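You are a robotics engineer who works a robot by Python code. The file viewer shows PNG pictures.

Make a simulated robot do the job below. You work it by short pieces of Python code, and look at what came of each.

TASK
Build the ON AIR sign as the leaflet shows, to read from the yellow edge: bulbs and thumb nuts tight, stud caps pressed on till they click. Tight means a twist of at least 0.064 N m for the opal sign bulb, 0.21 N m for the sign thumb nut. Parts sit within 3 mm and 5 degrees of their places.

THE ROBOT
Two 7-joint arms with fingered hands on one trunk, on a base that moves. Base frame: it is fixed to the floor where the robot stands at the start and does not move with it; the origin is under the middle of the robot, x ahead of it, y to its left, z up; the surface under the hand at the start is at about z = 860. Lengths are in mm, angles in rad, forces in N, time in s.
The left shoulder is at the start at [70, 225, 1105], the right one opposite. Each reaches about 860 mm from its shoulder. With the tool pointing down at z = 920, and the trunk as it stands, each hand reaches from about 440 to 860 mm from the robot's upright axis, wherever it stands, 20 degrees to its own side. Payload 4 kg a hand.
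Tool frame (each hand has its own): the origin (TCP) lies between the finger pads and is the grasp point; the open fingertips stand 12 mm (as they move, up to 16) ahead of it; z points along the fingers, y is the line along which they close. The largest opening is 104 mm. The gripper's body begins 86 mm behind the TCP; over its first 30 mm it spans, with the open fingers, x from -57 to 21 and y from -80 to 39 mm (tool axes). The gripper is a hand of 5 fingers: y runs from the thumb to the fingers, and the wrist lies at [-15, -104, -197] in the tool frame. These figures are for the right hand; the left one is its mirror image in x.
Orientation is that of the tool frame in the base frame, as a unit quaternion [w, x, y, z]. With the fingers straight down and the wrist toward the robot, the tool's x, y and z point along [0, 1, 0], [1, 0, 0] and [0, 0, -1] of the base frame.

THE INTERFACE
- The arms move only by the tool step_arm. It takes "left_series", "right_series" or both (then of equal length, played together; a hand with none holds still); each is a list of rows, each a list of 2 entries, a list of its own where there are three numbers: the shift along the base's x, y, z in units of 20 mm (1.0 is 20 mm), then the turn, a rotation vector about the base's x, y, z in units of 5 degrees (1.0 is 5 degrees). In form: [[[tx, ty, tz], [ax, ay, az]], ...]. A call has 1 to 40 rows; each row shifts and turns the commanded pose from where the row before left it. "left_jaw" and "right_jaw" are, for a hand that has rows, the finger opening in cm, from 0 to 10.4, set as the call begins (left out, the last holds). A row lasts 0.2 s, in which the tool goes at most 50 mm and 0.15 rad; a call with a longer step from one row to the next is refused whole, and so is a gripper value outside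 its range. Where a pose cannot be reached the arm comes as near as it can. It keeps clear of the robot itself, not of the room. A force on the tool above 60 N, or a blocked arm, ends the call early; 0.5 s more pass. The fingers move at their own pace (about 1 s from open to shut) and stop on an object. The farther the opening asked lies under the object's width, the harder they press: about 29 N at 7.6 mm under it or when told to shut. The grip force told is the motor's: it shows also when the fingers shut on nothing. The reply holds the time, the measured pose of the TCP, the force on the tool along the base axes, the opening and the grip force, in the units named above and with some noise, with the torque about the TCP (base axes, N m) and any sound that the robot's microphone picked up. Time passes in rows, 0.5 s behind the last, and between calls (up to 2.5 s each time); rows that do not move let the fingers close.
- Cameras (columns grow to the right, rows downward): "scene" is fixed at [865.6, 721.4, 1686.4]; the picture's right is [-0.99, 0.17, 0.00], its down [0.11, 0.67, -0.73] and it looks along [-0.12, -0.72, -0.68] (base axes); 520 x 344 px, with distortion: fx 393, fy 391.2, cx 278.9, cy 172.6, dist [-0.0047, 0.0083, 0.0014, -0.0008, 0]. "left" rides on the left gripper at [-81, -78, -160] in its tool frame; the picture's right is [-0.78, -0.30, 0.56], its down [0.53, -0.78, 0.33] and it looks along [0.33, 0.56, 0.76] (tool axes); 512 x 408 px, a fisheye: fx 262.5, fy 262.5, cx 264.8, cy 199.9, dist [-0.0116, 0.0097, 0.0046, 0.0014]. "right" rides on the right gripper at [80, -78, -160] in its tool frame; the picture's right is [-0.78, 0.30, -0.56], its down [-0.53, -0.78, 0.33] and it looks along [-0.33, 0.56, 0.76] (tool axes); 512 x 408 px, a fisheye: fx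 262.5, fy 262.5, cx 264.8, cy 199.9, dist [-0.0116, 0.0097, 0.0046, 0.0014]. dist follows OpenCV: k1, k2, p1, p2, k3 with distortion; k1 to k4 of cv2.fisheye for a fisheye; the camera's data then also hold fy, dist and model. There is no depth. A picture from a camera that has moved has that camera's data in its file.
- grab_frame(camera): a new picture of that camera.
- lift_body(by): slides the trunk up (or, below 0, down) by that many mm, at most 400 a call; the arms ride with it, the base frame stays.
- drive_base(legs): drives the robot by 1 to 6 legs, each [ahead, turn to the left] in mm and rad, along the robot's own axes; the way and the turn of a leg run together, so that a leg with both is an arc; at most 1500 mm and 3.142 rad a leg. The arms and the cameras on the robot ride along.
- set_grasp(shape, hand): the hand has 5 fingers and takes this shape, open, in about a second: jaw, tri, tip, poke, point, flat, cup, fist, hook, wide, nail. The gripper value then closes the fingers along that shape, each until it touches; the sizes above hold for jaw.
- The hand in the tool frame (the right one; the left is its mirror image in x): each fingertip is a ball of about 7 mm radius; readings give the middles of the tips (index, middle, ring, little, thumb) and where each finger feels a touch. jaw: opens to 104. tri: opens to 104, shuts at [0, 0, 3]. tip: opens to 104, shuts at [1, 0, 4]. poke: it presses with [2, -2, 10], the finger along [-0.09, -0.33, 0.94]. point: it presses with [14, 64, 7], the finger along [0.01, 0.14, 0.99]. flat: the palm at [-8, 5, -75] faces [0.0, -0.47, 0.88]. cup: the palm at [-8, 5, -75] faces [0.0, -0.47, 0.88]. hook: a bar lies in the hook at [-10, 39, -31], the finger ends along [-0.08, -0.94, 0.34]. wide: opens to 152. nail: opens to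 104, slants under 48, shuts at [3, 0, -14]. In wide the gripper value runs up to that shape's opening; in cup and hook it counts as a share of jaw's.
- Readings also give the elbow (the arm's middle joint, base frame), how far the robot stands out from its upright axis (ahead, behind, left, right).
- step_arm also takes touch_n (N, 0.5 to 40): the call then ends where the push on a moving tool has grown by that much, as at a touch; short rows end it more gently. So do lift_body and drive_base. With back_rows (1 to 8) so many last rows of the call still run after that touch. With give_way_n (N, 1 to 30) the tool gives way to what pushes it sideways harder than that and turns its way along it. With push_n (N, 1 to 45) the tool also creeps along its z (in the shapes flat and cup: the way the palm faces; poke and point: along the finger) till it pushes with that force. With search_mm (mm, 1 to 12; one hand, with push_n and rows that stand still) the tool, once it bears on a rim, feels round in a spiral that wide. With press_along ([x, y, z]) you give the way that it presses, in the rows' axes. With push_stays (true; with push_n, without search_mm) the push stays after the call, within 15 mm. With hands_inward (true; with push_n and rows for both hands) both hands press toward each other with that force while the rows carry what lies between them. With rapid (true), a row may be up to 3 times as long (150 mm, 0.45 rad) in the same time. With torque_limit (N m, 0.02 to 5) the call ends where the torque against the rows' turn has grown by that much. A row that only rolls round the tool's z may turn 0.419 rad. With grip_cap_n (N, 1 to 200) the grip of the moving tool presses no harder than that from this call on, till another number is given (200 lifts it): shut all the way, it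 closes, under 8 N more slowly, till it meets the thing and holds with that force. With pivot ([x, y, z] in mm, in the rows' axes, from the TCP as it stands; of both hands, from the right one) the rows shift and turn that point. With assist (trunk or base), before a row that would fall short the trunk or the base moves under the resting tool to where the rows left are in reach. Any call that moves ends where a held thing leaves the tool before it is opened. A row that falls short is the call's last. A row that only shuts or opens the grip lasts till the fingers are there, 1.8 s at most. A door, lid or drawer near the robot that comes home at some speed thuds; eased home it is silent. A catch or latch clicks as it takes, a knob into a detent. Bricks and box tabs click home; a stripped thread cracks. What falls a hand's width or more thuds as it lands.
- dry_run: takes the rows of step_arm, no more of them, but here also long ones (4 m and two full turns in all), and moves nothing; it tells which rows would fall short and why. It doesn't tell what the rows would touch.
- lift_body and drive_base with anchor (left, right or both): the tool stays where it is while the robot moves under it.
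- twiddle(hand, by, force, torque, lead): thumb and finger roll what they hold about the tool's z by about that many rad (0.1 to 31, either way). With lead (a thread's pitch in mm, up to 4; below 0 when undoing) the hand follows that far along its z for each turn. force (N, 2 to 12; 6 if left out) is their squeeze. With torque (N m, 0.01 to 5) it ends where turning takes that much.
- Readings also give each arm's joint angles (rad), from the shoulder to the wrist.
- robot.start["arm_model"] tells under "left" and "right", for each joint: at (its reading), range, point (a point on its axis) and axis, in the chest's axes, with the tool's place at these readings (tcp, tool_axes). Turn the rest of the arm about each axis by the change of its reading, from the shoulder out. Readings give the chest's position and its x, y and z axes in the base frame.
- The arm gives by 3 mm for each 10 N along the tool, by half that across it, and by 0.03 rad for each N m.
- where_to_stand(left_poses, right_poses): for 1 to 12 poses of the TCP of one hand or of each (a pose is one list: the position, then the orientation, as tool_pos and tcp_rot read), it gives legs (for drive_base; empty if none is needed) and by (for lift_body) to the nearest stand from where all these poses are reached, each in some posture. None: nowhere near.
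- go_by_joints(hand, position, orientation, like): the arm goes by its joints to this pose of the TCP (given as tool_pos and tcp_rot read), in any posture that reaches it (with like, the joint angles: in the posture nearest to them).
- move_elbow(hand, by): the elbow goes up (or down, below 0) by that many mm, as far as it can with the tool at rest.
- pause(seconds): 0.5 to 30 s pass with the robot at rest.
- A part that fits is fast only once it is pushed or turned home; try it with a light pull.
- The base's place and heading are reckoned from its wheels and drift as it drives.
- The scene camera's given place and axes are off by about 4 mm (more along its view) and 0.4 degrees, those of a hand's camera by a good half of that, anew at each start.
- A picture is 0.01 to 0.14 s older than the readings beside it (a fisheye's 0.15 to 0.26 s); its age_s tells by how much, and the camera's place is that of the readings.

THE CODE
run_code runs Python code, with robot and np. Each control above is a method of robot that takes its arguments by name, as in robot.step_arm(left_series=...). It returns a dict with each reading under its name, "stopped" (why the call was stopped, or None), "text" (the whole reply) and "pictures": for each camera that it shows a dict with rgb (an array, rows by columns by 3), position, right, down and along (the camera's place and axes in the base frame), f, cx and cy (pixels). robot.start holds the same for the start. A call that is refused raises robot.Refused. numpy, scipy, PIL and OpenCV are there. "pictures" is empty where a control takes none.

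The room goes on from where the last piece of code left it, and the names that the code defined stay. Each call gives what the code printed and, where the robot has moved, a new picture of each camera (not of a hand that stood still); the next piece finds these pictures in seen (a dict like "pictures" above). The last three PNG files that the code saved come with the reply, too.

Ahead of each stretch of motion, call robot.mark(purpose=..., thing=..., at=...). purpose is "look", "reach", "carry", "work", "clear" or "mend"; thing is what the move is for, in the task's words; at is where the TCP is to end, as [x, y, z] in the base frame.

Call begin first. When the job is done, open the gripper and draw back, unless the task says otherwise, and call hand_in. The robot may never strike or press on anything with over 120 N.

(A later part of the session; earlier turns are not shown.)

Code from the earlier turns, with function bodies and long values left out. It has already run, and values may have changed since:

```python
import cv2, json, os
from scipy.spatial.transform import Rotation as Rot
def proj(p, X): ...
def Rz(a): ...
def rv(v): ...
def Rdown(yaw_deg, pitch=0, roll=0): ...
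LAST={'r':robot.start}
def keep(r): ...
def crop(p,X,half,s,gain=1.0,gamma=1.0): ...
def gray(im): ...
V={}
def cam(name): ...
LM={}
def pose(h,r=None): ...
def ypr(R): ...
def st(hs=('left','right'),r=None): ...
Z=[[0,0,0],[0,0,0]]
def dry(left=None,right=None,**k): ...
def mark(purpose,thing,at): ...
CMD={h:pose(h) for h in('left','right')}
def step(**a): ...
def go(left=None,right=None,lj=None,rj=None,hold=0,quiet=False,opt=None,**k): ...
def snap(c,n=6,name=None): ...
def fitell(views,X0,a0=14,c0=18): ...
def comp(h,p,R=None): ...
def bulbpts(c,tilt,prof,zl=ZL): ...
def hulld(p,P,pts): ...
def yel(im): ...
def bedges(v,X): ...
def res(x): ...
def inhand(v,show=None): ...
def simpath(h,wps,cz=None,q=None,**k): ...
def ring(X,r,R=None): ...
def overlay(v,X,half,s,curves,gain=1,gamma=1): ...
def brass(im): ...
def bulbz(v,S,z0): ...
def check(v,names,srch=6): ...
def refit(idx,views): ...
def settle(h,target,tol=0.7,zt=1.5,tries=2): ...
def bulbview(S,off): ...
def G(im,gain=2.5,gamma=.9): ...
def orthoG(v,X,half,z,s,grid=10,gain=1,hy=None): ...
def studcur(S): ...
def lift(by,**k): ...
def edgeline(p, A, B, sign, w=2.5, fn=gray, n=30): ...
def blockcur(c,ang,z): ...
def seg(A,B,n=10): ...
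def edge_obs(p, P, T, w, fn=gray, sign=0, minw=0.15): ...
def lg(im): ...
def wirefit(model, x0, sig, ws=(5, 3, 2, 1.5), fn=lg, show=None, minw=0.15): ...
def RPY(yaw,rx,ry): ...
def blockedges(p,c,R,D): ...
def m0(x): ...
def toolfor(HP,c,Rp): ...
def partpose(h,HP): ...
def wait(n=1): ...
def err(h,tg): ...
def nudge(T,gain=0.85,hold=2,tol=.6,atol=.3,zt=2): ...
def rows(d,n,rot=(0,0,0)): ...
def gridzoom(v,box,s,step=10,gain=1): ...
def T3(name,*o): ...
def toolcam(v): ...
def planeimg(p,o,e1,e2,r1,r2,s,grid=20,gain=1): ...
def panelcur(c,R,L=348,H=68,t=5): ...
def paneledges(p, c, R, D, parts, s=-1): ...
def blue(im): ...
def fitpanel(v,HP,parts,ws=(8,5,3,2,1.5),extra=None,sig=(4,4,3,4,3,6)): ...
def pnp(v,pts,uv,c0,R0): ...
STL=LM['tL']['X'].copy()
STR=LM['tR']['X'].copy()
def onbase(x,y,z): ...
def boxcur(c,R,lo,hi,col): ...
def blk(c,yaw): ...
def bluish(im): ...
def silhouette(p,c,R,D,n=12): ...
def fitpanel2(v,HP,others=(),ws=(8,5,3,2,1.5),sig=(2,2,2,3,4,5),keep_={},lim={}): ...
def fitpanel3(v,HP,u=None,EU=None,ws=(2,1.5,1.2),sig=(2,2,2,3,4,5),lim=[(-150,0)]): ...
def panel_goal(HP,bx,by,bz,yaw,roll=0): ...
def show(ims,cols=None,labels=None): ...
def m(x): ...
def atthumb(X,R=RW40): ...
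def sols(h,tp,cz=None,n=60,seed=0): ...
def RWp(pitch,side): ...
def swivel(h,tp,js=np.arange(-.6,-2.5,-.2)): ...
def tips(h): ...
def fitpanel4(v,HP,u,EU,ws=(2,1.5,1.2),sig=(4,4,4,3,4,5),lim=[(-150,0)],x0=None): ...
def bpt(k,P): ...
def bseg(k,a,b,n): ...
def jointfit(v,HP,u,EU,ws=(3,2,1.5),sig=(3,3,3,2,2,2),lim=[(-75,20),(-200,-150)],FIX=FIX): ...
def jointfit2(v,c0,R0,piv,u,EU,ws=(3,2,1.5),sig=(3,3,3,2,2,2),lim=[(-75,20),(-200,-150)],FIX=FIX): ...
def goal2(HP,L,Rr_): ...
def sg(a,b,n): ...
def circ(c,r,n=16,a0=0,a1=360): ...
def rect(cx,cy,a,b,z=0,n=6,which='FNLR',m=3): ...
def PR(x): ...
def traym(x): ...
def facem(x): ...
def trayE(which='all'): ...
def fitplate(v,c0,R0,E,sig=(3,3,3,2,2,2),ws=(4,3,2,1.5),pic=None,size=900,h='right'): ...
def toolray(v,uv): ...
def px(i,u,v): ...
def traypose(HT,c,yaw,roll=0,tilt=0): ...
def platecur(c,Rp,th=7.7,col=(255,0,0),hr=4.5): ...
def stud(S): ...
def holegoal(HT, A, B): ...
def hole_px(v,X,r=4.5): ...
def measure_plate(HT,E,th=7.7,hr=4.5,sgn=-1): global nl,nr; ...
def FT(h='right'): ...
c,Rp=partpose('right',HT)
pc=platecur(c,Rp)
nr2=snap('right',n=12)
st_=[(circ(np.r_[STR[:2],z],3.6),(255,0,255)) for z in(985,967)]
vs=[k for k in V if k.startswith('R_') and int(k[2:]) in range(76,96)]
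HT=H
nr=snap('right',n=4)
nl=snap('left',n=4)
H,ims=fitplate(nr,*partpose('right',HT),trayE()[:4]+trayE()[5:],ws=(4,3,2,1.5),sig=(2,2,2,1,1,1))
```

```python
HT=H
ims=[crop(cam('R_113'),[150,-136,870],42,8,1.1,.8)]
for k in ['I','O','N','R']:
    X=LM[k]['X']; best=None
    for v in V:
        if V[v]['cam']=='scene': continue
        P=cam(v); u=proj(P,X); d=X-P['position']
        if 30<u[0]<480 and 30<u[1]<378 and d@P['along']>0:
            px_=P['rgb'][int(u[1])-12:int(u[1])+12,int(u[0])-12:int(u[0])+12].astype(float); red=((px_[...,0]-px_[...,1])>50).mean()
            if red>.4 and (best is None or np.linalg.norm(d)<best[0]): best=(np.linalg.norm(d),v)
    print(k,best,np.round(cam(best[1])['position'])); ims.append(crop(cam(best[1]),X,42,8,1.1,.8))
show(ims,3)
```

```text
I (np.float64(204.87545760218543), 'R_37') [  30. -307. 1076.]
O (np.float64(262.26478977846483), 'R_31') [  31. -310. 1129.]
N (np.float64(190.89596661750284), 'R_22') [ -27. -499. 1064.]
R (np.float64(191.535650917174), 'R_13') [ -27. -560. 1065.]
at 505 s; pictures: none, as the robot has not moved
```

View /workdir/runs/start0/v062.png

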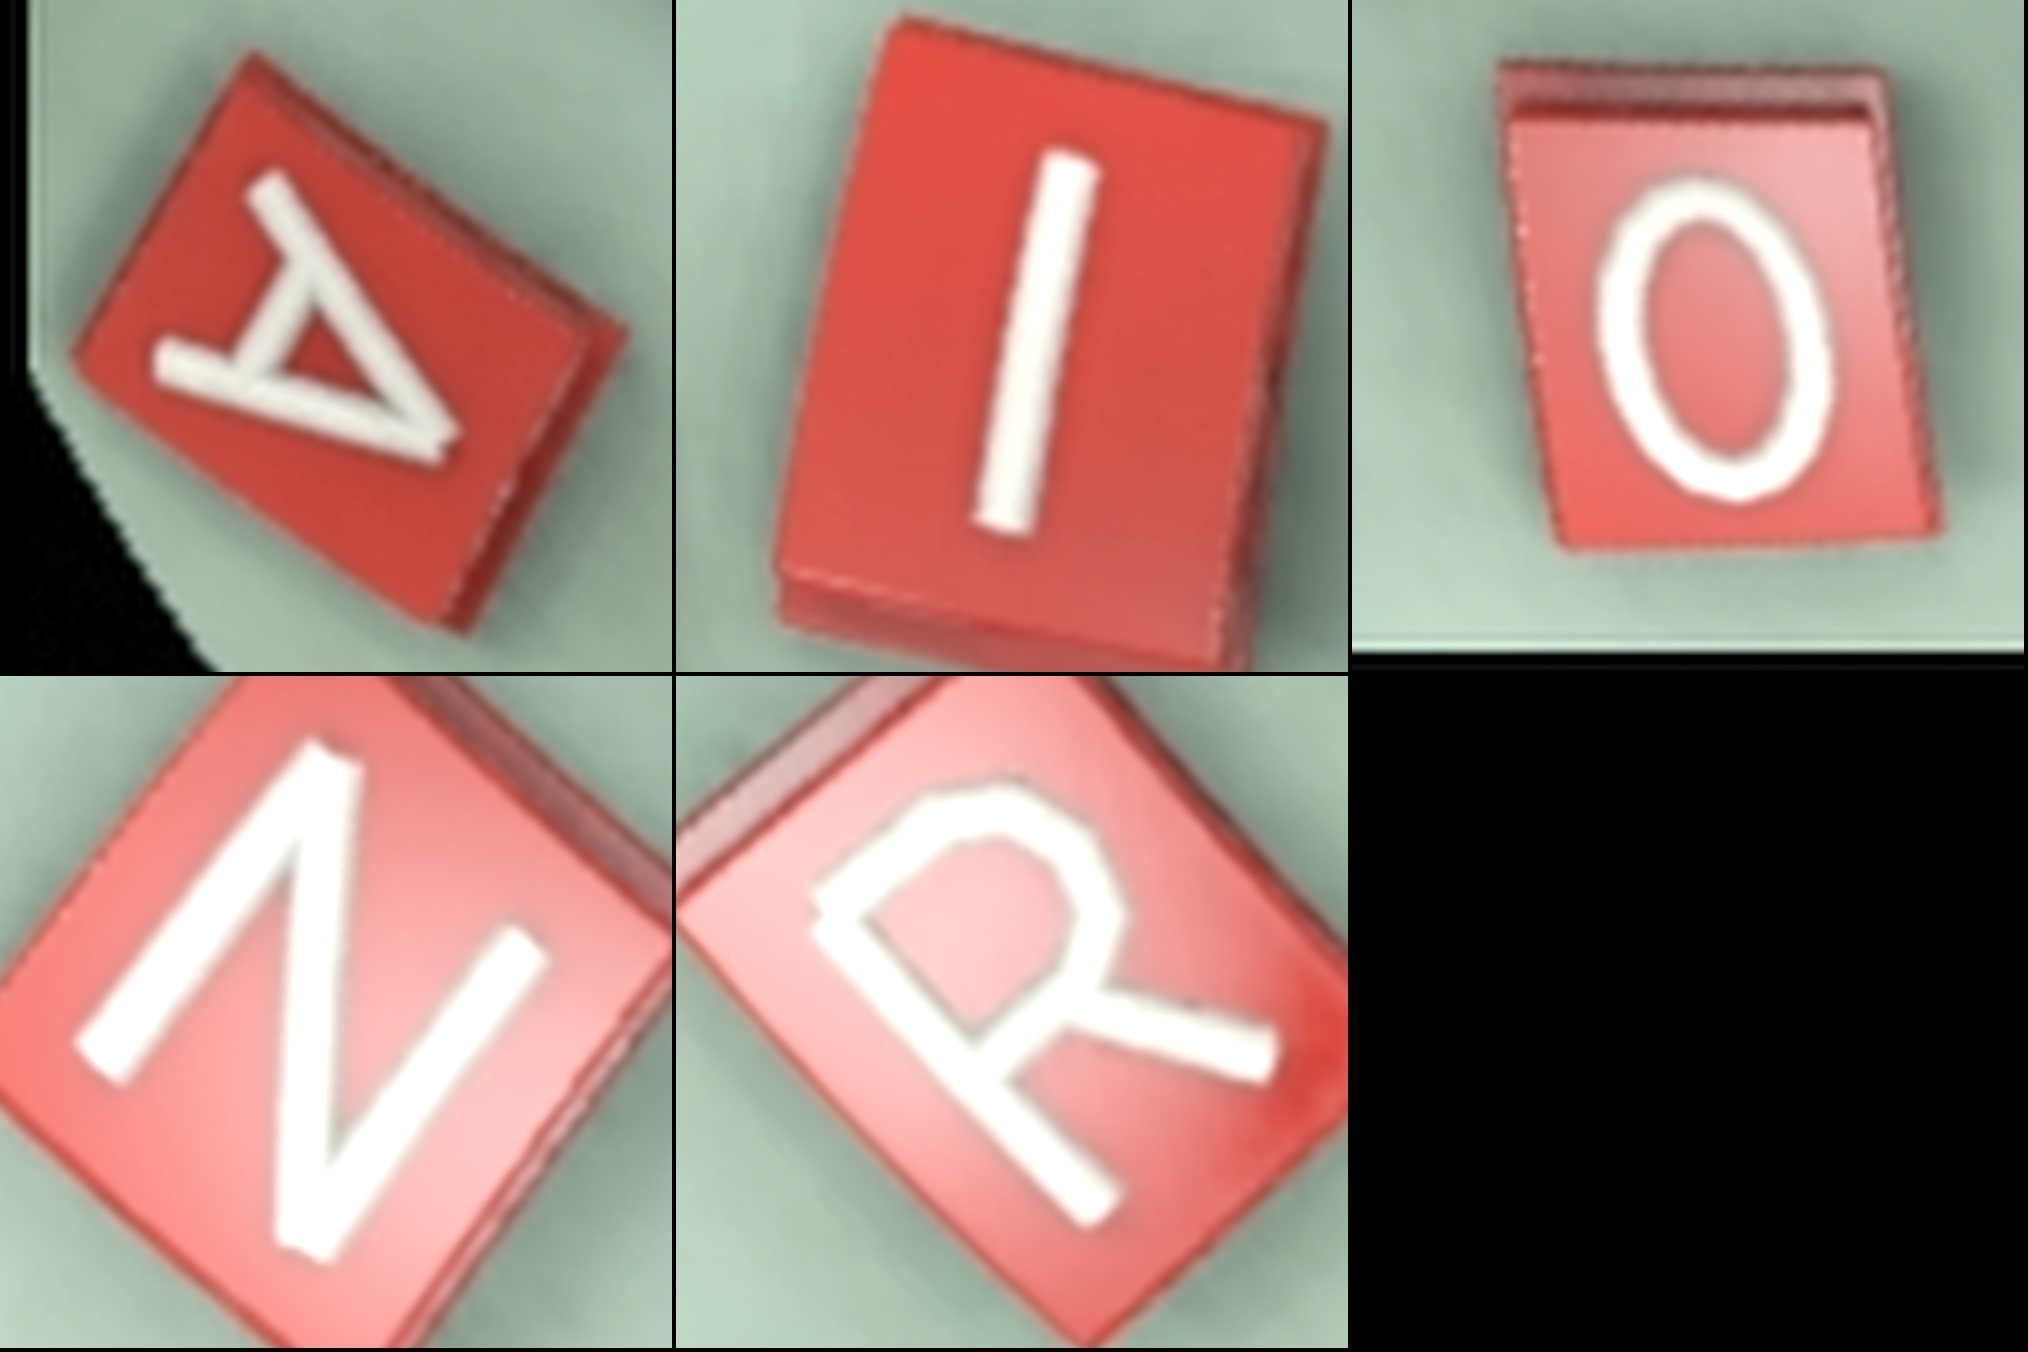

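```python
ims=[]
for k,v in [('A','R_113'),('I','R_37'),('O','R_31'),('N','R_22'),('R','R_13'),('I','R_31')]:
    X=LM[k]['X'].copy(); X[2]=876
    ims.append(planeimg(cam(v),X,np.array([0,-1.,0]),np.array([-1.,0,0]),(-45,45),(-45,45),5,grid=10))
show(ims,3)
```

```text
at 505 s; pictures: v063.png
```

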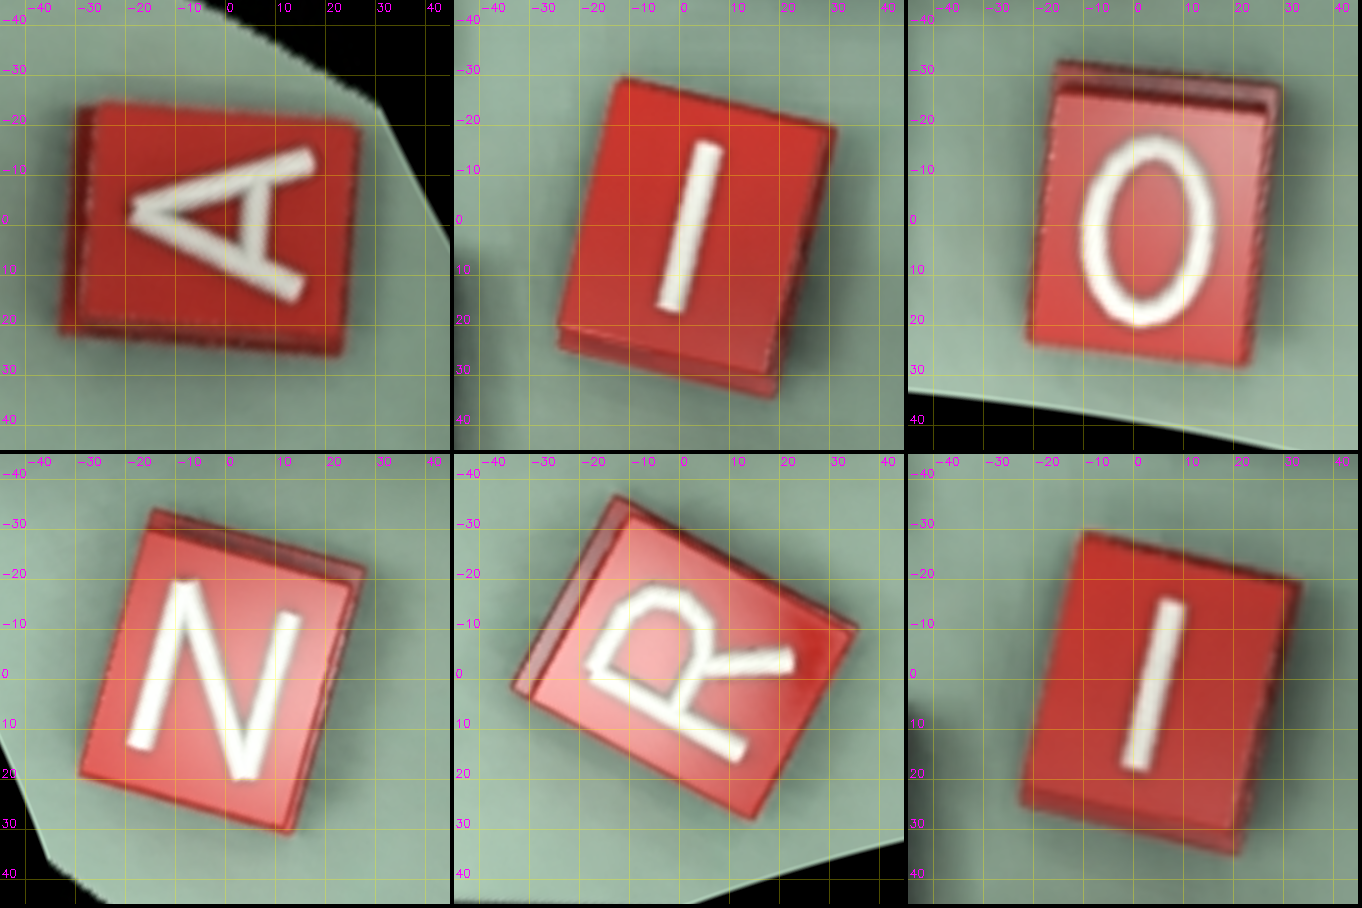

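```python
def redimg(P):
    a=P['rgb'].astype(np.float32); r=(a[...,0]-a[...,1])/(a[...,0]+a[...,1]+30); Q=dict(P); Q['rgb']=np.repeat(np.clip((r+.1)*400,0,255).astype(np.uint8)[...,None],3,2); return Q
def letter_edges(P,c,R,D,skip=None,n=8):
    # c: middle of the top face; returns (side, level, points-maker) of the outline as seen
    a,b,fa,fb,h,ft=D; out=[]; o=R.T@(P['position']-c)
    for ax,sgn in((0,1),(0,-1),(1,1),(1,-1)):
        cand=[((a,b)[ax],0),((fa,fb)[ax],-h+ft),((fa,fb)[ax],-h)]
        v=[sgn*(o[ax]+(sgn*d-o[ax])*o[2]/(o[2]-z)) for d,z in cand]; out.append((ax,sgn,int(np.argmax(v))))
    return out
def letter_pts(ax,sgn,lv,D,n=8,lo=-1,hi=1):
    a,b,fa,fb,h,ft=D; d=((a,b),(fa,fb),(fa,fb))[lv]; z=(0,-h+ft,-h)[lv]; t=np.linspace(lo,hi,n)*((a,b)[1-ax]-3)
    E=np.zeros((n,3)); E[:,ax]=sgn*d[ax]; E[:,1-ax]=t; E[:,2]=z; return E
LY={'A':85.5,'I':-13,'O':-6,'N':-15,'R':62}
LV=[('A','R_113'),('A','R_115'),('I','R_37'),('O','R_31'),('N','R_22'),('R','R_13'),('I','R_31')]
D0=np.array([26,21.5,29,23.3,15.3,3.])
PP=[]
for k,v in LV:
    P=dict(cam(v)); a=P['rgb'].astype(np.float32); P['rgb']=np.repeat(np.clip((a[...,0]-a[...,1])*1.5+100,0,255).astype(np.uint8)[...,None],3,2); PP.append(P)
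off={'A':(0,1.7),'I':(-0.3,-2),'O':(-1,-2.5),'N':(0,3),'R':(0.5,-1.5),}
x0=np.r_[D0,np.concatenate([[LM[k]['X'][0]+off[k][0],LM[k]['X'][1]+off[k][1],LY[k]] for k,v in LV])]
SE=[letter_edges(P,np.r_[x0[6+3*i:8+3*i],875.7],Rz(np.radians(x0[8+3*i])),D0) for i,P in enumerate(PP)]; print(SE)
def lm(x):
    o=[]
    for i,P in enumerate(PP):
        c=np.r_[x[6+3*i:8+3*i],860.4+x[4]]; R=Rz(np.radians(x[8+3*i]))
        o+=[(P,letter_pts(*e,x[:6])@R.T+c) for e in SE[i]]
    return o
x,sd,ims=wirefit(lm,x0,[1,1,2,2,.5,1]+[3,3,3]*len(LV),ws=(5,3,2,1.5),fn=gray,show=330,minw=.2)
print(np.round(x[:6],2),np.round(sd[:6],2)); print(np.round(x[6:].reshape(-1,3),1)); show(ims,4)
```

```text
[[(0, 1, 2), (0, -1, 1), (1, 1, 2), (1, -1, 0)], [(0, 1, 2), (0, -1, 1), (1, 1, 2), (1, -1, 0)], [(0, 1, 0), (0, -1, 1), (1, 1, 0), (1, -1, 2)], [(0, 1, 2), (0, -1, 0), (1, 1, 1), (1, -1, 1)], [(0, 1, 2), (0, -1, 0), (1, 1, 0), (1, -1, 1)], [(0, 1, 2), (0, -1, 0), (1, 1, 0), (1, -1, 1)], [(0, 1, 1), (0, -1, 1), (1, 1, 0), (1, -1, 2)]]
[26.42 21.54 29.63 23.7  15.14  3.09] [0.2  0.18 0.13 0.13 0.46 0.96]
[[ 151.9 -135.    85.3]
 [ 150.3 -135.9   85.3]
 [  64.1 -278.9  -13.2]
 [ -36.5 -289.6   -6.2]
 [ -51.5 -475.2  -15.4]
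 [ -57.8 -580.9   61.5]
 [  63.3 -280.9  -13.3]]
at 505 s; pictures: v064.png
```

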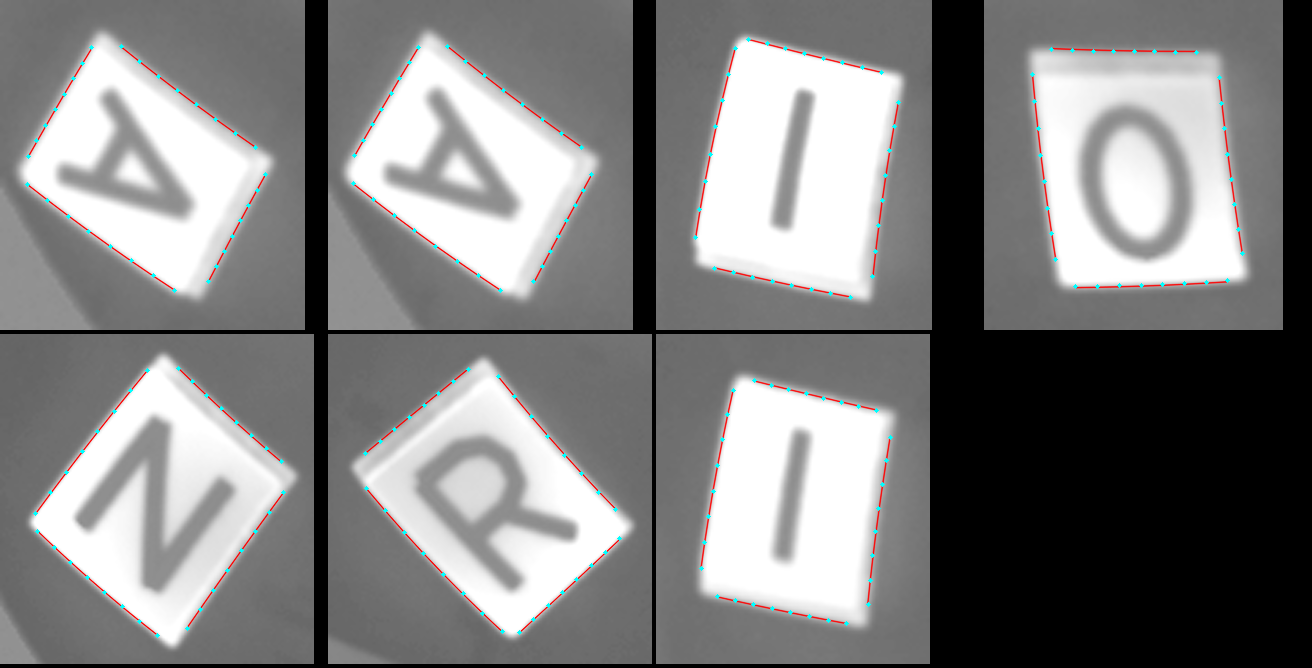

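```python
LD=np.array([26.4,21.55,29.6,23.7,15.1,3.])
LP={'A':(151.1,-135.5,85.3),'I':(63.8,-279.7,-13.2),'O':(-36.5,-289.6,-6.2),'N':(-51.5,-475.2,-15.4),'R':(-57.8,-580.9,61.5)}
mark('clear','white letter tray',[6,-8,1000])
CMD['right']=pose('right')
step(right_series=[Z]*2+rows([0,0,24],2),right_jaw=12.0)
mark('reach','letter A',[151.1,-135.5,873])
go(right=[(np.array([12,-14,1012.]),Rdown(-176,2,0)),(np.array([120,-105,1005.]),Rdown(-115)),(np.array([151,-135.5,935.]),Rdown(-94.7))],rj=104,hold=0,quiet=True)
keep(robot.set_grasp(shape='tri',hand='right')); st('right'); print(np.round(LAST['r']['right_fingertips'],1))
nr=snap('right',n=4); nl=snap('left',n=4)
def letimg(v):
    P=dict(cam(v)); a=P['rgb'].astype(np.float32); P['rgb']=np.repeat(np.clip((a[...,0]-a[...,1])*1.5+100,0,255).astype(np.uint8)[...,None],3,2); return P
def fitletter(v,c0,R0,sig=(3,3,.3,3,.1,.1),ws=(5,3,2,1.5),rng=None,size=450):
    P=letimg(v); SE=letter_edges(P,c0,R0,LD); E=[]
    for e in SE:
        for lo,hi in (rng or {}).get(e[:2],[(-1,1)]): E.append(letter_pts(*e,LD,n=max(3,int(4*(hi-lo))),lo=lo,hi=hi))
    def ps(x): return c0+x[:3],rv(np.radians([x[5],x[4],x[3]]))@R0
    x,sd,ims=wirefit(lambda x:[(P,e@ps(x)[1].T+ps(x)[0]) for e in E],np.zeros(6),sig,ws=ws,fn=gray,show=size,minw=.3); c,Rp=ps(x)
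    print('letter',np.round(c,1),np.round(Rot.from_matrix(Rp).as_euler('ZYX',degrees=True),2),'sd',np.round(sd,2))
    return c,Rp,ims
cA,RA,ims=fitletter(nr,np.array([151.1,-135.5,875.5]),Rz(np.radians(85.3)))
show(ims+[cv2.resize(cam(nl)['rgb'][:260,100:400],None,fx=2.5,fy=2.5,interpolation=cv2.INTER_CUBIC)],2)
```

```text
right p [ 150.3 -136.2  934.8] ypr [-94.8   0.   -0.1] F [-0.8  0.3 -0.5] T [-0.02  0.01  0.01] gap 98.2 grip 0.1 elb [  37. -315. 1199.] q [ 1.55 -0.09 -1.8   1.2  -1.65  1.98 -0.23]
  stopped: None | clock: 511.2 | chest z 1212.7
[[  9.4  57.5   2.7]
 [ -8.9  58.5   3.6]
 [-24.9  -7.2 -50.9]
 [-36.5  -8.5 -56.5]
 [  0.  -60.1   1.5]]
letter [ 152.1 -135.8  875.3] [85.57 -0.   -0.  ] sd [0.15 0.16 0.28 0.35 0.1  0.1 ]
at 511 s; pictures: scene, right, v065.png
```

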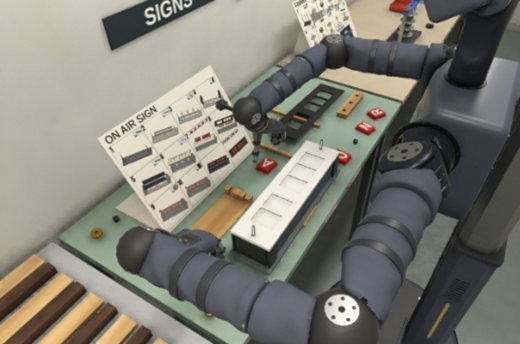

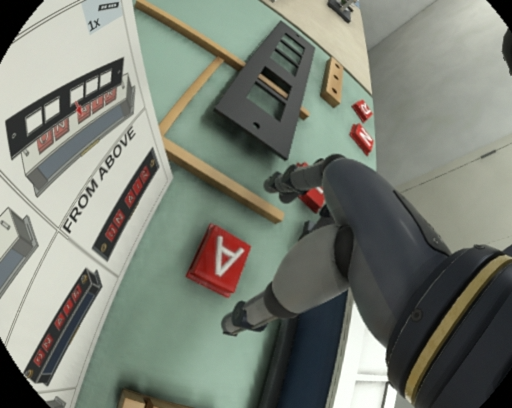

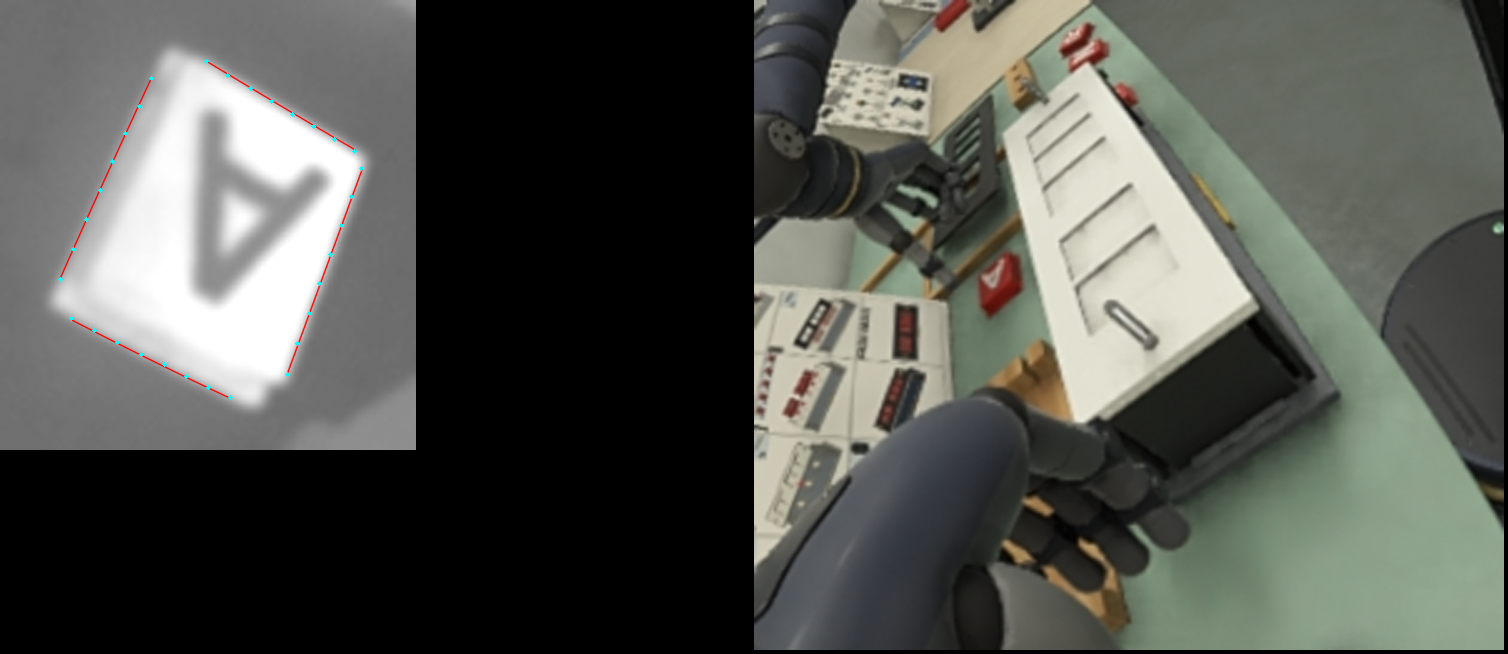

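```python
def pick_letter(k,c,yaw_hand,z=875.3):
    mark('reach','letter '+k,[c[0],c[1],z])
    e=np.r_[c[:2],0]-np.r_[pose('right')[0][:2],0]; p=CMD['right'][0]
    d=np.array([c[0],c[1],z+1.0])-p; R=Rdown(yaw_hand); w=Rot.from_matrix(R@CMD['right'][1].T).as_rotvec(degrees=True)
    step(right_series=rows([d[0],d[1],(d[2]+14)*.6],2,w)+rows([0,0,(d[2]+14)*.4],2),right_jaw=6.8)
    r=step(right_series=rows([0,0,-14],3)+[Z],touch_n=3); st('right')
    if r['stopped'] and pose('right')[0][2]>z+2.5: return None
    r=step(right_series=[Z]*3,right_jaw=4.0,grip_cap_n=12); st('right')
    p,R=pose('right'); return p,R
g=pick_letter('A',cA,-94.5)
if g:
    LM['A']['gone']=True
    p,R=g; t_=R.T@(cA-p); t_[1]=0; HL=(t_,R.T@RA); print(t_)
    v=snap('right',n=3)
    c,Rp=partpose('right',HL)
    RNG={(0,1):[(-1,-.55),(.55,1)],(0,-1):[(-1,-.55),(.55,1)]}
    c,Rp,ims=fitletter(v,c,Rp,ws=(3,2,1.5),rng=RNG); show(ims+[crop(cam(v),c,75,3)],2)
```

```text
right p [ 150.2 -136.3  875.3] ypr [-94.8   0.   -0.1] F [ 0.8 -0.1 -0.1] T [0.01 0.02 0.02] gap 67.8 grip 0.1 elb [  28. -308. 1153.] q [ 1.41 -0.1  -1.8   1.13 -1.78  1.94 -0.25]
  stopped: None | clock: 513.7 | right joints allow a turn about the tool's z of: [3.316, -2.618] | chest z 1210.7
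right p [ 150.5 -136.7  875.3] ypr [-94.8   0.   -0.1] F [0.5 0.4 0.1] T [0.01 0.03 0.01] gap 46.8 grip 11.8 elb [  30. -309. 1156.] q [ 1.41 -0.1  -1.8   1.13 -1.78  1.94 -0.25]
  stopped: None | clock: 515.3 | left_mean force: [-0.04, 0.06, 0.35] | right_mean force: [-0.13, -0.15, -0.06] | right_touch: [[8.1, 25.5, 3.9], [-6.0, 26.8, 6.3], -, -, [-0.5, -26.7, 2.9]] | right joints allow a turn about the tool's z of: [3.316, -2.618] | chest z 1210.7
[1.57569967 0.         0.02894008]
letter [ 151.6 -135.8  875. ] [84.99 -0.01 -0.01] sd [0.17 0.23 0.27 0.35 0.1  0.1 ]
at 515 s; pictures: scene, right, v066.png
```

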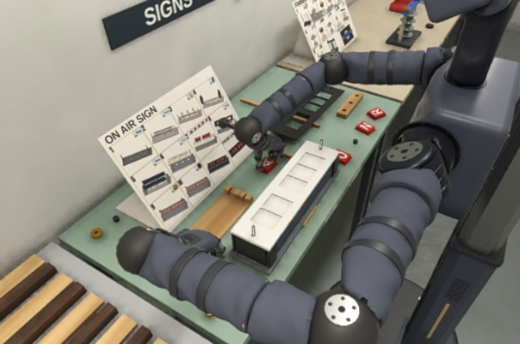

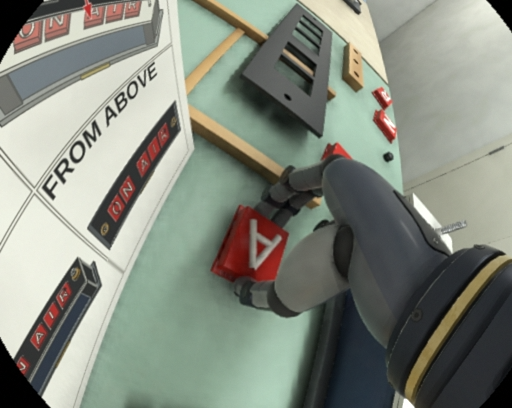

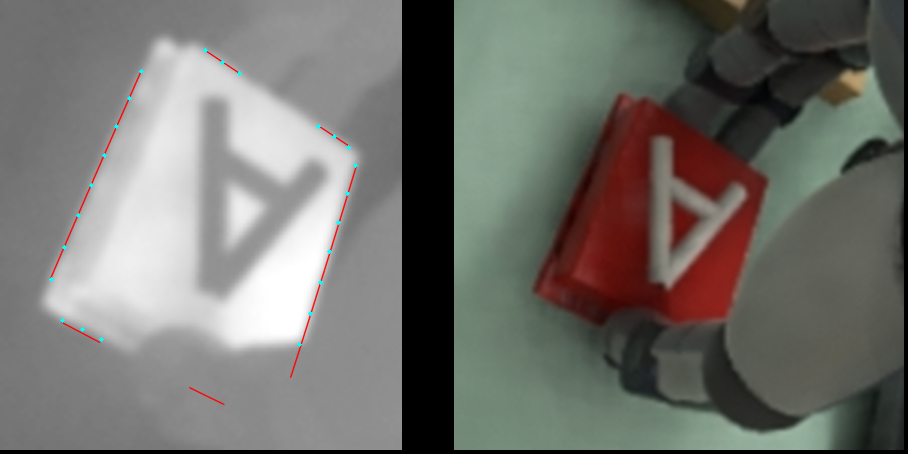

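```python
p,R=pose('right'); HL=(R.T@(c-p),R.T@Rp)
TS=[np.array([4.3,-10.1,951.8]),-1.15]
PK={'O':126,'N':70,'A':-14,'I':-70,'R':-126}; PLACED=[]
def pocket(k,T=None): T=T or TS; return T[0]+Rz(np.radians(T[1]))@[0,PK[k],0]
HANDPOLY=np.array([(203,275),(236,198),(283,158),(335,148),(430,212),(512,238),(512,408),(383,408),(372,322),(300,328),(233,314)],np.float32)
def free_px(P,X,poly=HANDPOLY):
    u=proj(P,X); ok=np.array([cv2.pointPolygonTest(poly,(float(a),float(b)),True)<-3 for a,b in u])
    return ok&(u[:,0]>6)&(u[:,0]<505)&(u[:,1]>6)&(u[:,1]<401)&(np.hypot(u[:,0]-264.8,u[:,1]-199.9)<275)&((X-P['position'])@P['along']>0)
def fit_tray(v,size=600,poly=HANDPOLY,skip=()):
    P=cam(v); c0=TS[0]; R0=Rz(np.radians(TS[1])); o=R0.T@(P['position']-c0); E=[]
    for s in(1,-1): E.append(sg((s*53.6,195,-8.5*(s*o[0]>53.6)),(s*53.6,-195,-8.5*(s*o[0]>53.6)),50)); E.append(sg((48,s*202,-8.5*(s*o[1]>202)),(-48,s*202,-8.5*(s*o[1]>202)),12))
    for k in PK:
        if k not in PLACED and k not in skip: E+=rect(0,PK[k],30.95,24.85,n=8)
    EE=[]
    for e in E:
        X=e@R0.T+c0; ok=free_px(P,X,poly)
        for k in PLACED:
            for z in(4,8,12):
                q=e+(o-e)*((z-e[:,2])/(o[2]-e[:,2]))[:,None]; ok&=~((np.abs(q[:,0])<30)&(np.abs(q[:,1]-PK[k])<25))
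        idx=np.where(ok)[0]
        for g in np.split(idx,np.where(np.diff(idx)>1)[0]+1):
            if len(g)>=3: EE.append(e[g])
    def ps(x): return c0+x[:3],rv(np.radians([x[5],x[4],x[3]]))@R0
    x,sd,ims=wirefit(lambda x:[(P,e@ps(x)[1].T+ps(x)[0]) for e in EE],np.zeros(6),[2,2,.7,.5,.15,.15],ws=(3,2,1.5),fn=gray,show=size,minw=.2)
    print('tray',np.round(c0+x[:3],1),np.round([TS[1]+x[3],x[4],x[5]],2),'sd',np.round(sd,2)); return [c0+x[:3],TS[1]+x[3]],ims
def inhand_letter(v,HL):
    p,R=V[v]['pose']; c,Rp=p+R@HL[0],R@HL[1]; s=1 if HL[1][1,0]>0 else -1
    # s: letter +x lies on the finger side; letter +y then lies along tool +x
    rng={(0,s):[(-1,1)],(0,-s):[(.62,1)] if s>0 else [(-1,-.62)],(1,s):[(-1,1)],(1,-s):[(-.45,1)] if s>0 else [(-1,.45)]}
    c,Rp,ims=fitletter(v,c,Rp,sig=(1.5,1.5,.7,2,1,1),ws=(3,2,1.5),rng=rng,size=400); return (R.T@(c-p),R.T@Rp),c,Rp,ims
def letter_goal(HL,k,z,T=None):
    T=T or TS; return toolfor(HL,np.r_[pocket(k,T)[:2],z],Rz(np.radians(T[1])))
def over_pocket(k):
    global HL,nr
    nr=snap('right',n=4); HL,c,Rp,i1=inhand_letter(nr,HL); T,i2=fit_tray(nr,skip=(k,))
    d=pocket(k,T)-(c-Rp[:,2]*15.1); print('pocket minus letter foot',np.round(d,1),'yaw',round(T[1]-Rot.from_matrix(Rp).as_euler('ZYX',degrees=True)[0],2))
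    return T,d,i1+i2
tg=letter_goal(HL,'A',973); print(ypr(tg[1]))
mark('carry','letter A',tg[0]+[0,0,-9])
go(right=[(np.array([149,-134,925.]),CMD['right'][1]),(np.array([120,-110,990.]),Rdown(-120)),(tg[0]+[12,-8,17],Rdown(-175)),tg],hold=3,blend=25)
wait(); T,d,ims=over_pocket('A'); show(ims,2)
```

```text
[179.04304287   0.05636104  -0.11708381]
right p [  3.1 -22.  972.2] ypr [179.    0.4  -0. ] F [-0.3 -0.5 -0.3] T [-0.    0.04  0.  ] gap 46.2 grip 12.8 elb [  32. -309. 1195.] q [ 1.51 -0.1  -1.64  1.31 -0.97  1.6   1.4 ]
  stopped: None | clock: 519.2 | left_mean force: [0.01, 0.1, 0.01] | right_mean force: [0.21, 0.1, -0.61] | right_touch: [[9.3, 26.6, 4.5], [-8.0, 25.6, 5.1], -, -, [0.1, -25.9, 2.8]] | right joints allow a turn about the tool's z of: [1.396, -4.538] | chest z 1217.7
letter [  3.3 -22.4 971.1] [-0.76 -0.85 -0.51] sd [0.29 0.23 0.47 0.39 0.75 0.75]
tray [  4.8  -8.9 951.9] [-1.17  0.13  0.13] sd [0.07 0.07 0.25 0.03 0.12 0.1 ]
pocket minus letter foot [ 1.  -0.4 -4.1] yaw -0.41
at 520 s; pictures: scene, right, v067.png
```

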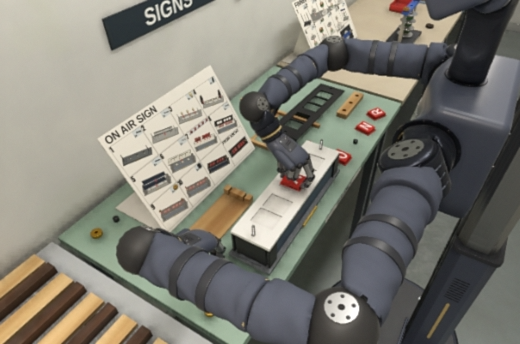

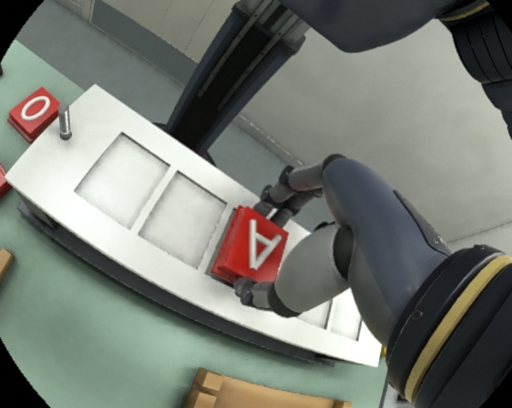

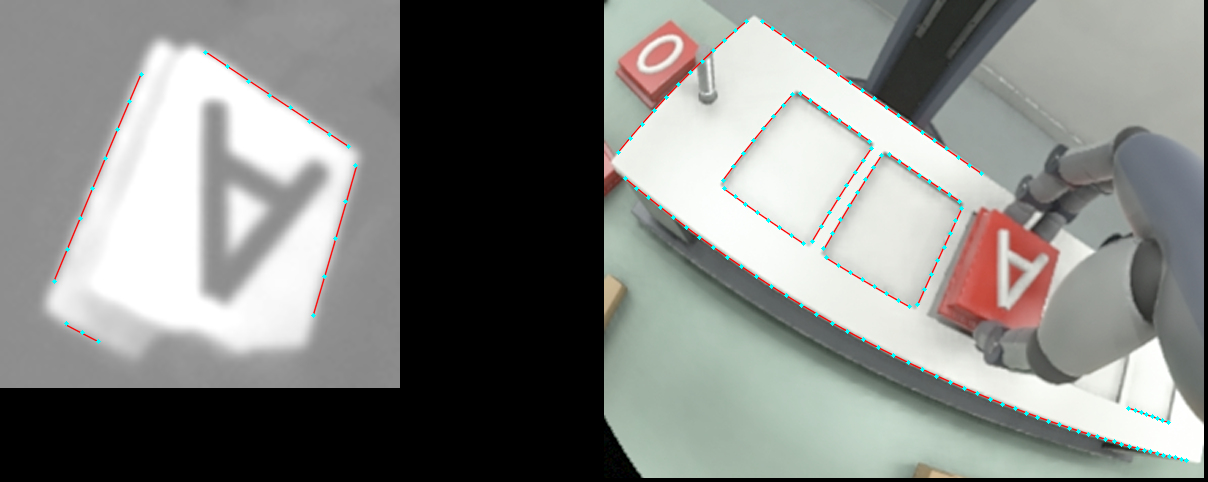

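```python
def set_letter(k,d,dyaw):
    global nr,HL
    z0=pose('right')[0][2]
    r=step(right_series=rows([d[0]*.9,d[1]*.9,-1.5],1,[0,0,dyaw*.8])+[Z]+rows([0,0,d[2]-4.5],4)+[Z]*2,touch_n=2.5); st('right')
    nr=snap('right',n=4); HL,c,Rp,i1=inhand_letter(nr,HL); T,i2=fit_tray(nr,skip=(k,))
    d=pocket(k,T)-(c-Rp[:,2]*15.1); print('pocket minus letter foot',np.round(d,1),'went',round(pose('right')[0][2]-z0,1))
    return d,[crop(cam(nr),c,70,4,1.0,.8),crop(cam(snap('left',n=4)),c,30,9,1.0,.8)]
d,ims=set_letter('A',d,-0.41); show(ims,2)
```

```text
right p [  1.9 -22.1 963.9] ypr [178.6   0.2   0.1] F [-0.9 -0.5  0.6] T [-0.02 -0.02  0.  ] gap 46.1 grip 11.6 elb [  35. -312. 1192.] q [ 1.5  -0.09 -1.66  1.31 -0.98  1.59  1.4 ]
  stopped: stopped in row 7 (right hand): the force on the tool changed by as much as was asked; the commanded pose now lies on the row's line, as far along as the tool got | clock: 521.7 | right_touch: [[9.3, 25.6, 6.0], [-7.3, 25.5, 6.6], -, -, [0.0, -26.8, 2.9]] | right joints allow a turn about the tool's z of: [1.396, -1.396] | stopped in row 7 (right hand): the force on the tool changed by as much as was asked; the commanded pose now lies on the row's line, as far along as the tool got | chest z 1217.6
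letter [  1.8 -22.  961.8] [-1.51 -1.38 -1.13] sd [0.27 0.23 0.48 0.37 0.73 0.72]
tray [  3.6  -8.8 952. ] [-1.17  0.13  0.07] sd [0.07 0.06 0.24 0.03 0.12 0.09]
pocket minus letter foot [ 1.2 -0.5  5.3] went -8.5
at 522 s; pictures: scene, right, v068.png
```

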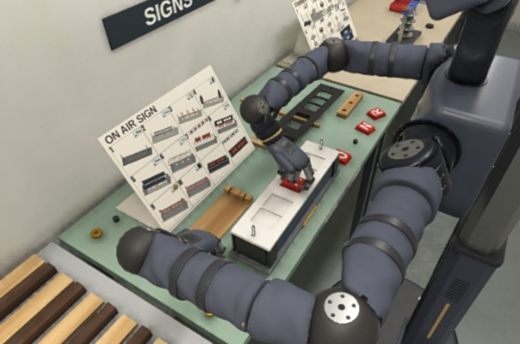

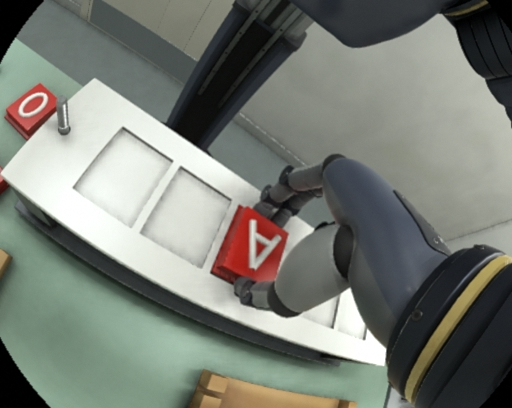

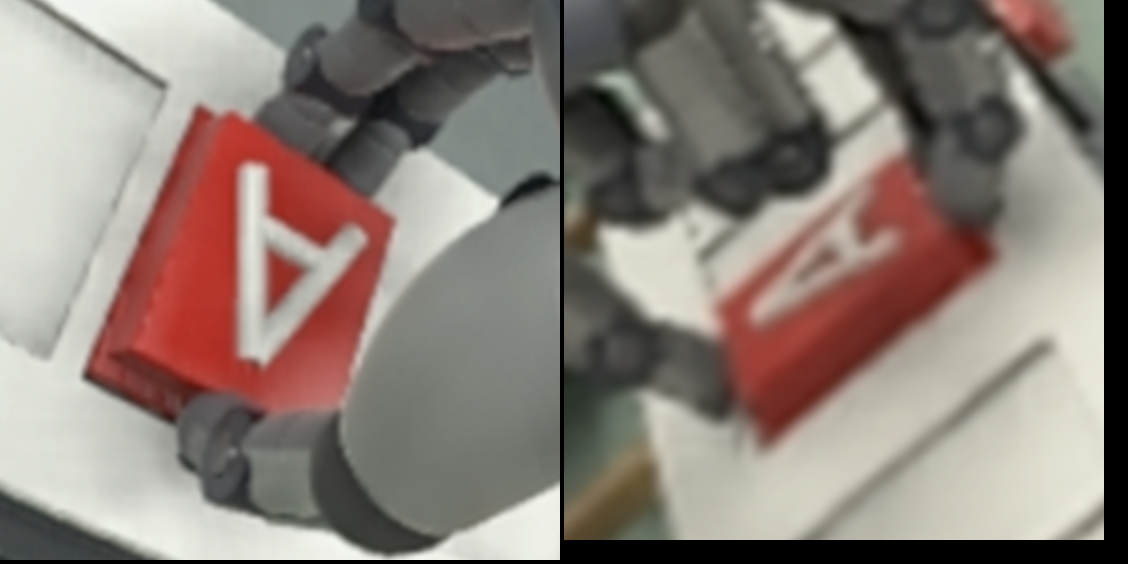

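```python
for k in 'ONIR':
    x_,y_,yw=LP[k]; R=Rdown(yw-180); pk_=pocket(k)
    wp=[(np.array([4,-30,1015.]),CMD['right'][1]),(np.array([x_*.6,-240,1010.]),Rdown((yw-180-181)/2)),(np.array([x_,y_,935.]),R),(np.array([x_,y_,875.]),R),(np.array([x_,y_,935.]),R),(np.array([x_*.6,-240,1015.]),Rdown((yw-180-181)/2)),(np.r_[pk_[:2],1000],Rdown(-181)),(np.r_[pk_[:2],964],Rdown(-181))]
    print(k); dry(right=wp); 
x_,y_,yw=LP['N']; simpath('right',[(np.array([4,-30,1015.]),CMD['right'][1]),(np.array([x_,y_,935.]),Rdown(yw-180)),(np.array([x_,y_,875.]),Rdown(yw-180))])
x_,y_,yw=LP['R']; simpath('right',[(np.array([4,-30,1015.]),CMD['right'][1]),(np.array([x_,y_,935.]),Rdown(yw-180)),(np.array([x_,y_,875.]),Rdown(yw-180))])
```

```text
O
28 rows: right hand would fall short: row 25, 26, 27 (row 25: the arm would meet the robot's body; short by 13.0 mm and 0.0 rad; no clear posture reaches the last pose from here; it does with the tool turned by [0.401, -0.332, 0.0] rad about the base axes; with assist the robot looks for a place from which the rows are in reach)
right fingertips at the last pose, as now bent (base frame): [[746.0, 102.0, 960.0], [758.0, 116.0, 960.0], [794.0, 106.0, 1029.0], [803.0, 114.0, 1035.0], [800.0, 69.0, 961.0]]
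N
35 rows: right hand would fall short: row 34 (row 34: the arm would meet the robot's body; short by 4.0 mm and 0.0 rad; no clear posture reaches the last pose from here; it does with the base 100.0 mm ahead and 0.0 to the left; it does with the tool turned by [-0.175, -0.192, 0.0] rad about the base axes; with assist the robot looks for a place from which the rows are in reach)
right fingertips at the last pose, as now bent (base frame): [[710.0, 59.0, 961.0], [722.0, 73.0, 961.0], [758.0, 63.0, 1030.0], [767.0, 71.0, 1036.0], [764.0, 26.0, 962.0]]
I
22 rows: every row is in reach
right fingertips at the last pose, as now bent (base frame): [[619.0, -47.0, 960.0], [631.0, -34.0, 960.0], [667.0, -44.0, 1029.0], [676.0, -35.0, 1035.0], [673.0, -81.0, 961.0]]
R
36 rows: every row is in reach
right fingertips at the last pose, as now bent (base frame): [[583.0, -91.0, 960.0], [594.0, -77.0, 960.0], [631.0, -87.0, 1029.0], [639.0, -78.0, 1035.0], [636.0, -124.0, 961.0]]
0 [  2. -24. 975.] [ 1.51 -0.09 -1.64  1.32 -0.97  1.6   1.4 ] 0.0 0.0 elb [  35. -312. 1198.]
3 [  -4.  -91. 1004.] [ 1.56  0.13 -1.61  1.57 -0.93  1.59  1.48] 0.0 0.0 elb [  37. -385. 1214.]
6 [ -16. -191.  986.] [ 1.54  0.45 -1.64  1.84 -0.97  1.56  1.46] 0.0 0.0 elb [  12. -487. 1207.]
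9 [ -29. -291.  968.] [ 1.52  0.77 -1.68  2.01 -1.03  1.58  1.36] 0.0 0.0 elb [ -45. -576. 1203.]
12 [ -41. -391.  950.] [ 1.5   1.08 -1.72  2.06 -1.1   1.65  1.17] 0.0 0.0 elb [-123. -641. 1202.]
15 [ -51. -475.  909.] [ 1.43  1.27 -1.77  1.98 -1.22  1.66  0.93] 0.0 0.0 elb [-183. -668. 1198.]
end [ 1.37  1.24 -1.81  1.93 -1.26  1.59  0.9 ] 0.0 0.0
0 [  2. -24. 975.] [ 1.51 -0.09 -1.64  1.32 -0.97  1.6   1.41] 0.0 0.0 elb [  35. -312. 1198.]
3 [  -3.  -91. 1006.] [ 1.57  0.09 -1.61  1.54 -0.94  1.68  1.36] 0.0 0.0 elb [  38. -370. 1216.]
6 [ -14. -192.  991.] [ 1.56  0.34 -1.64  1.8  -1.01  1.76  1.19] 0.0 0.0 elb [  25. -451. 1212.]
9 [ -26. -293.  977.] [ 1.55  0.6  -1.69  2.02 -1.12  1.85  0.95] 0.0 0.0 elb [ -11. -530. 1210.]
12 [ -37. -394.  962.] [ 1.55  0.89 -1.75  2.18 -1.33  1.95  0.63] 0.0 0.0 elb [ -72. -603. 1210.]
15 [ -48. -495.  947.] [ 1.63  1.19 -1.91  2.26 -1.63  1.98  0.18] 0.0 0.0 elb [-157. -658. 1219.]
18 [ -58. -581.  909.] [ 1.61  1.44 -2.02  2.23 -1.99  1.87 -0.25] 0.0 0.0 elb [-234. -682. 1211.]
end [ 1.54  1.39 -2.07  2.18 -2.04  1.78 -0.21] 0.0 0.0
at 522 s; pictures: scene
```

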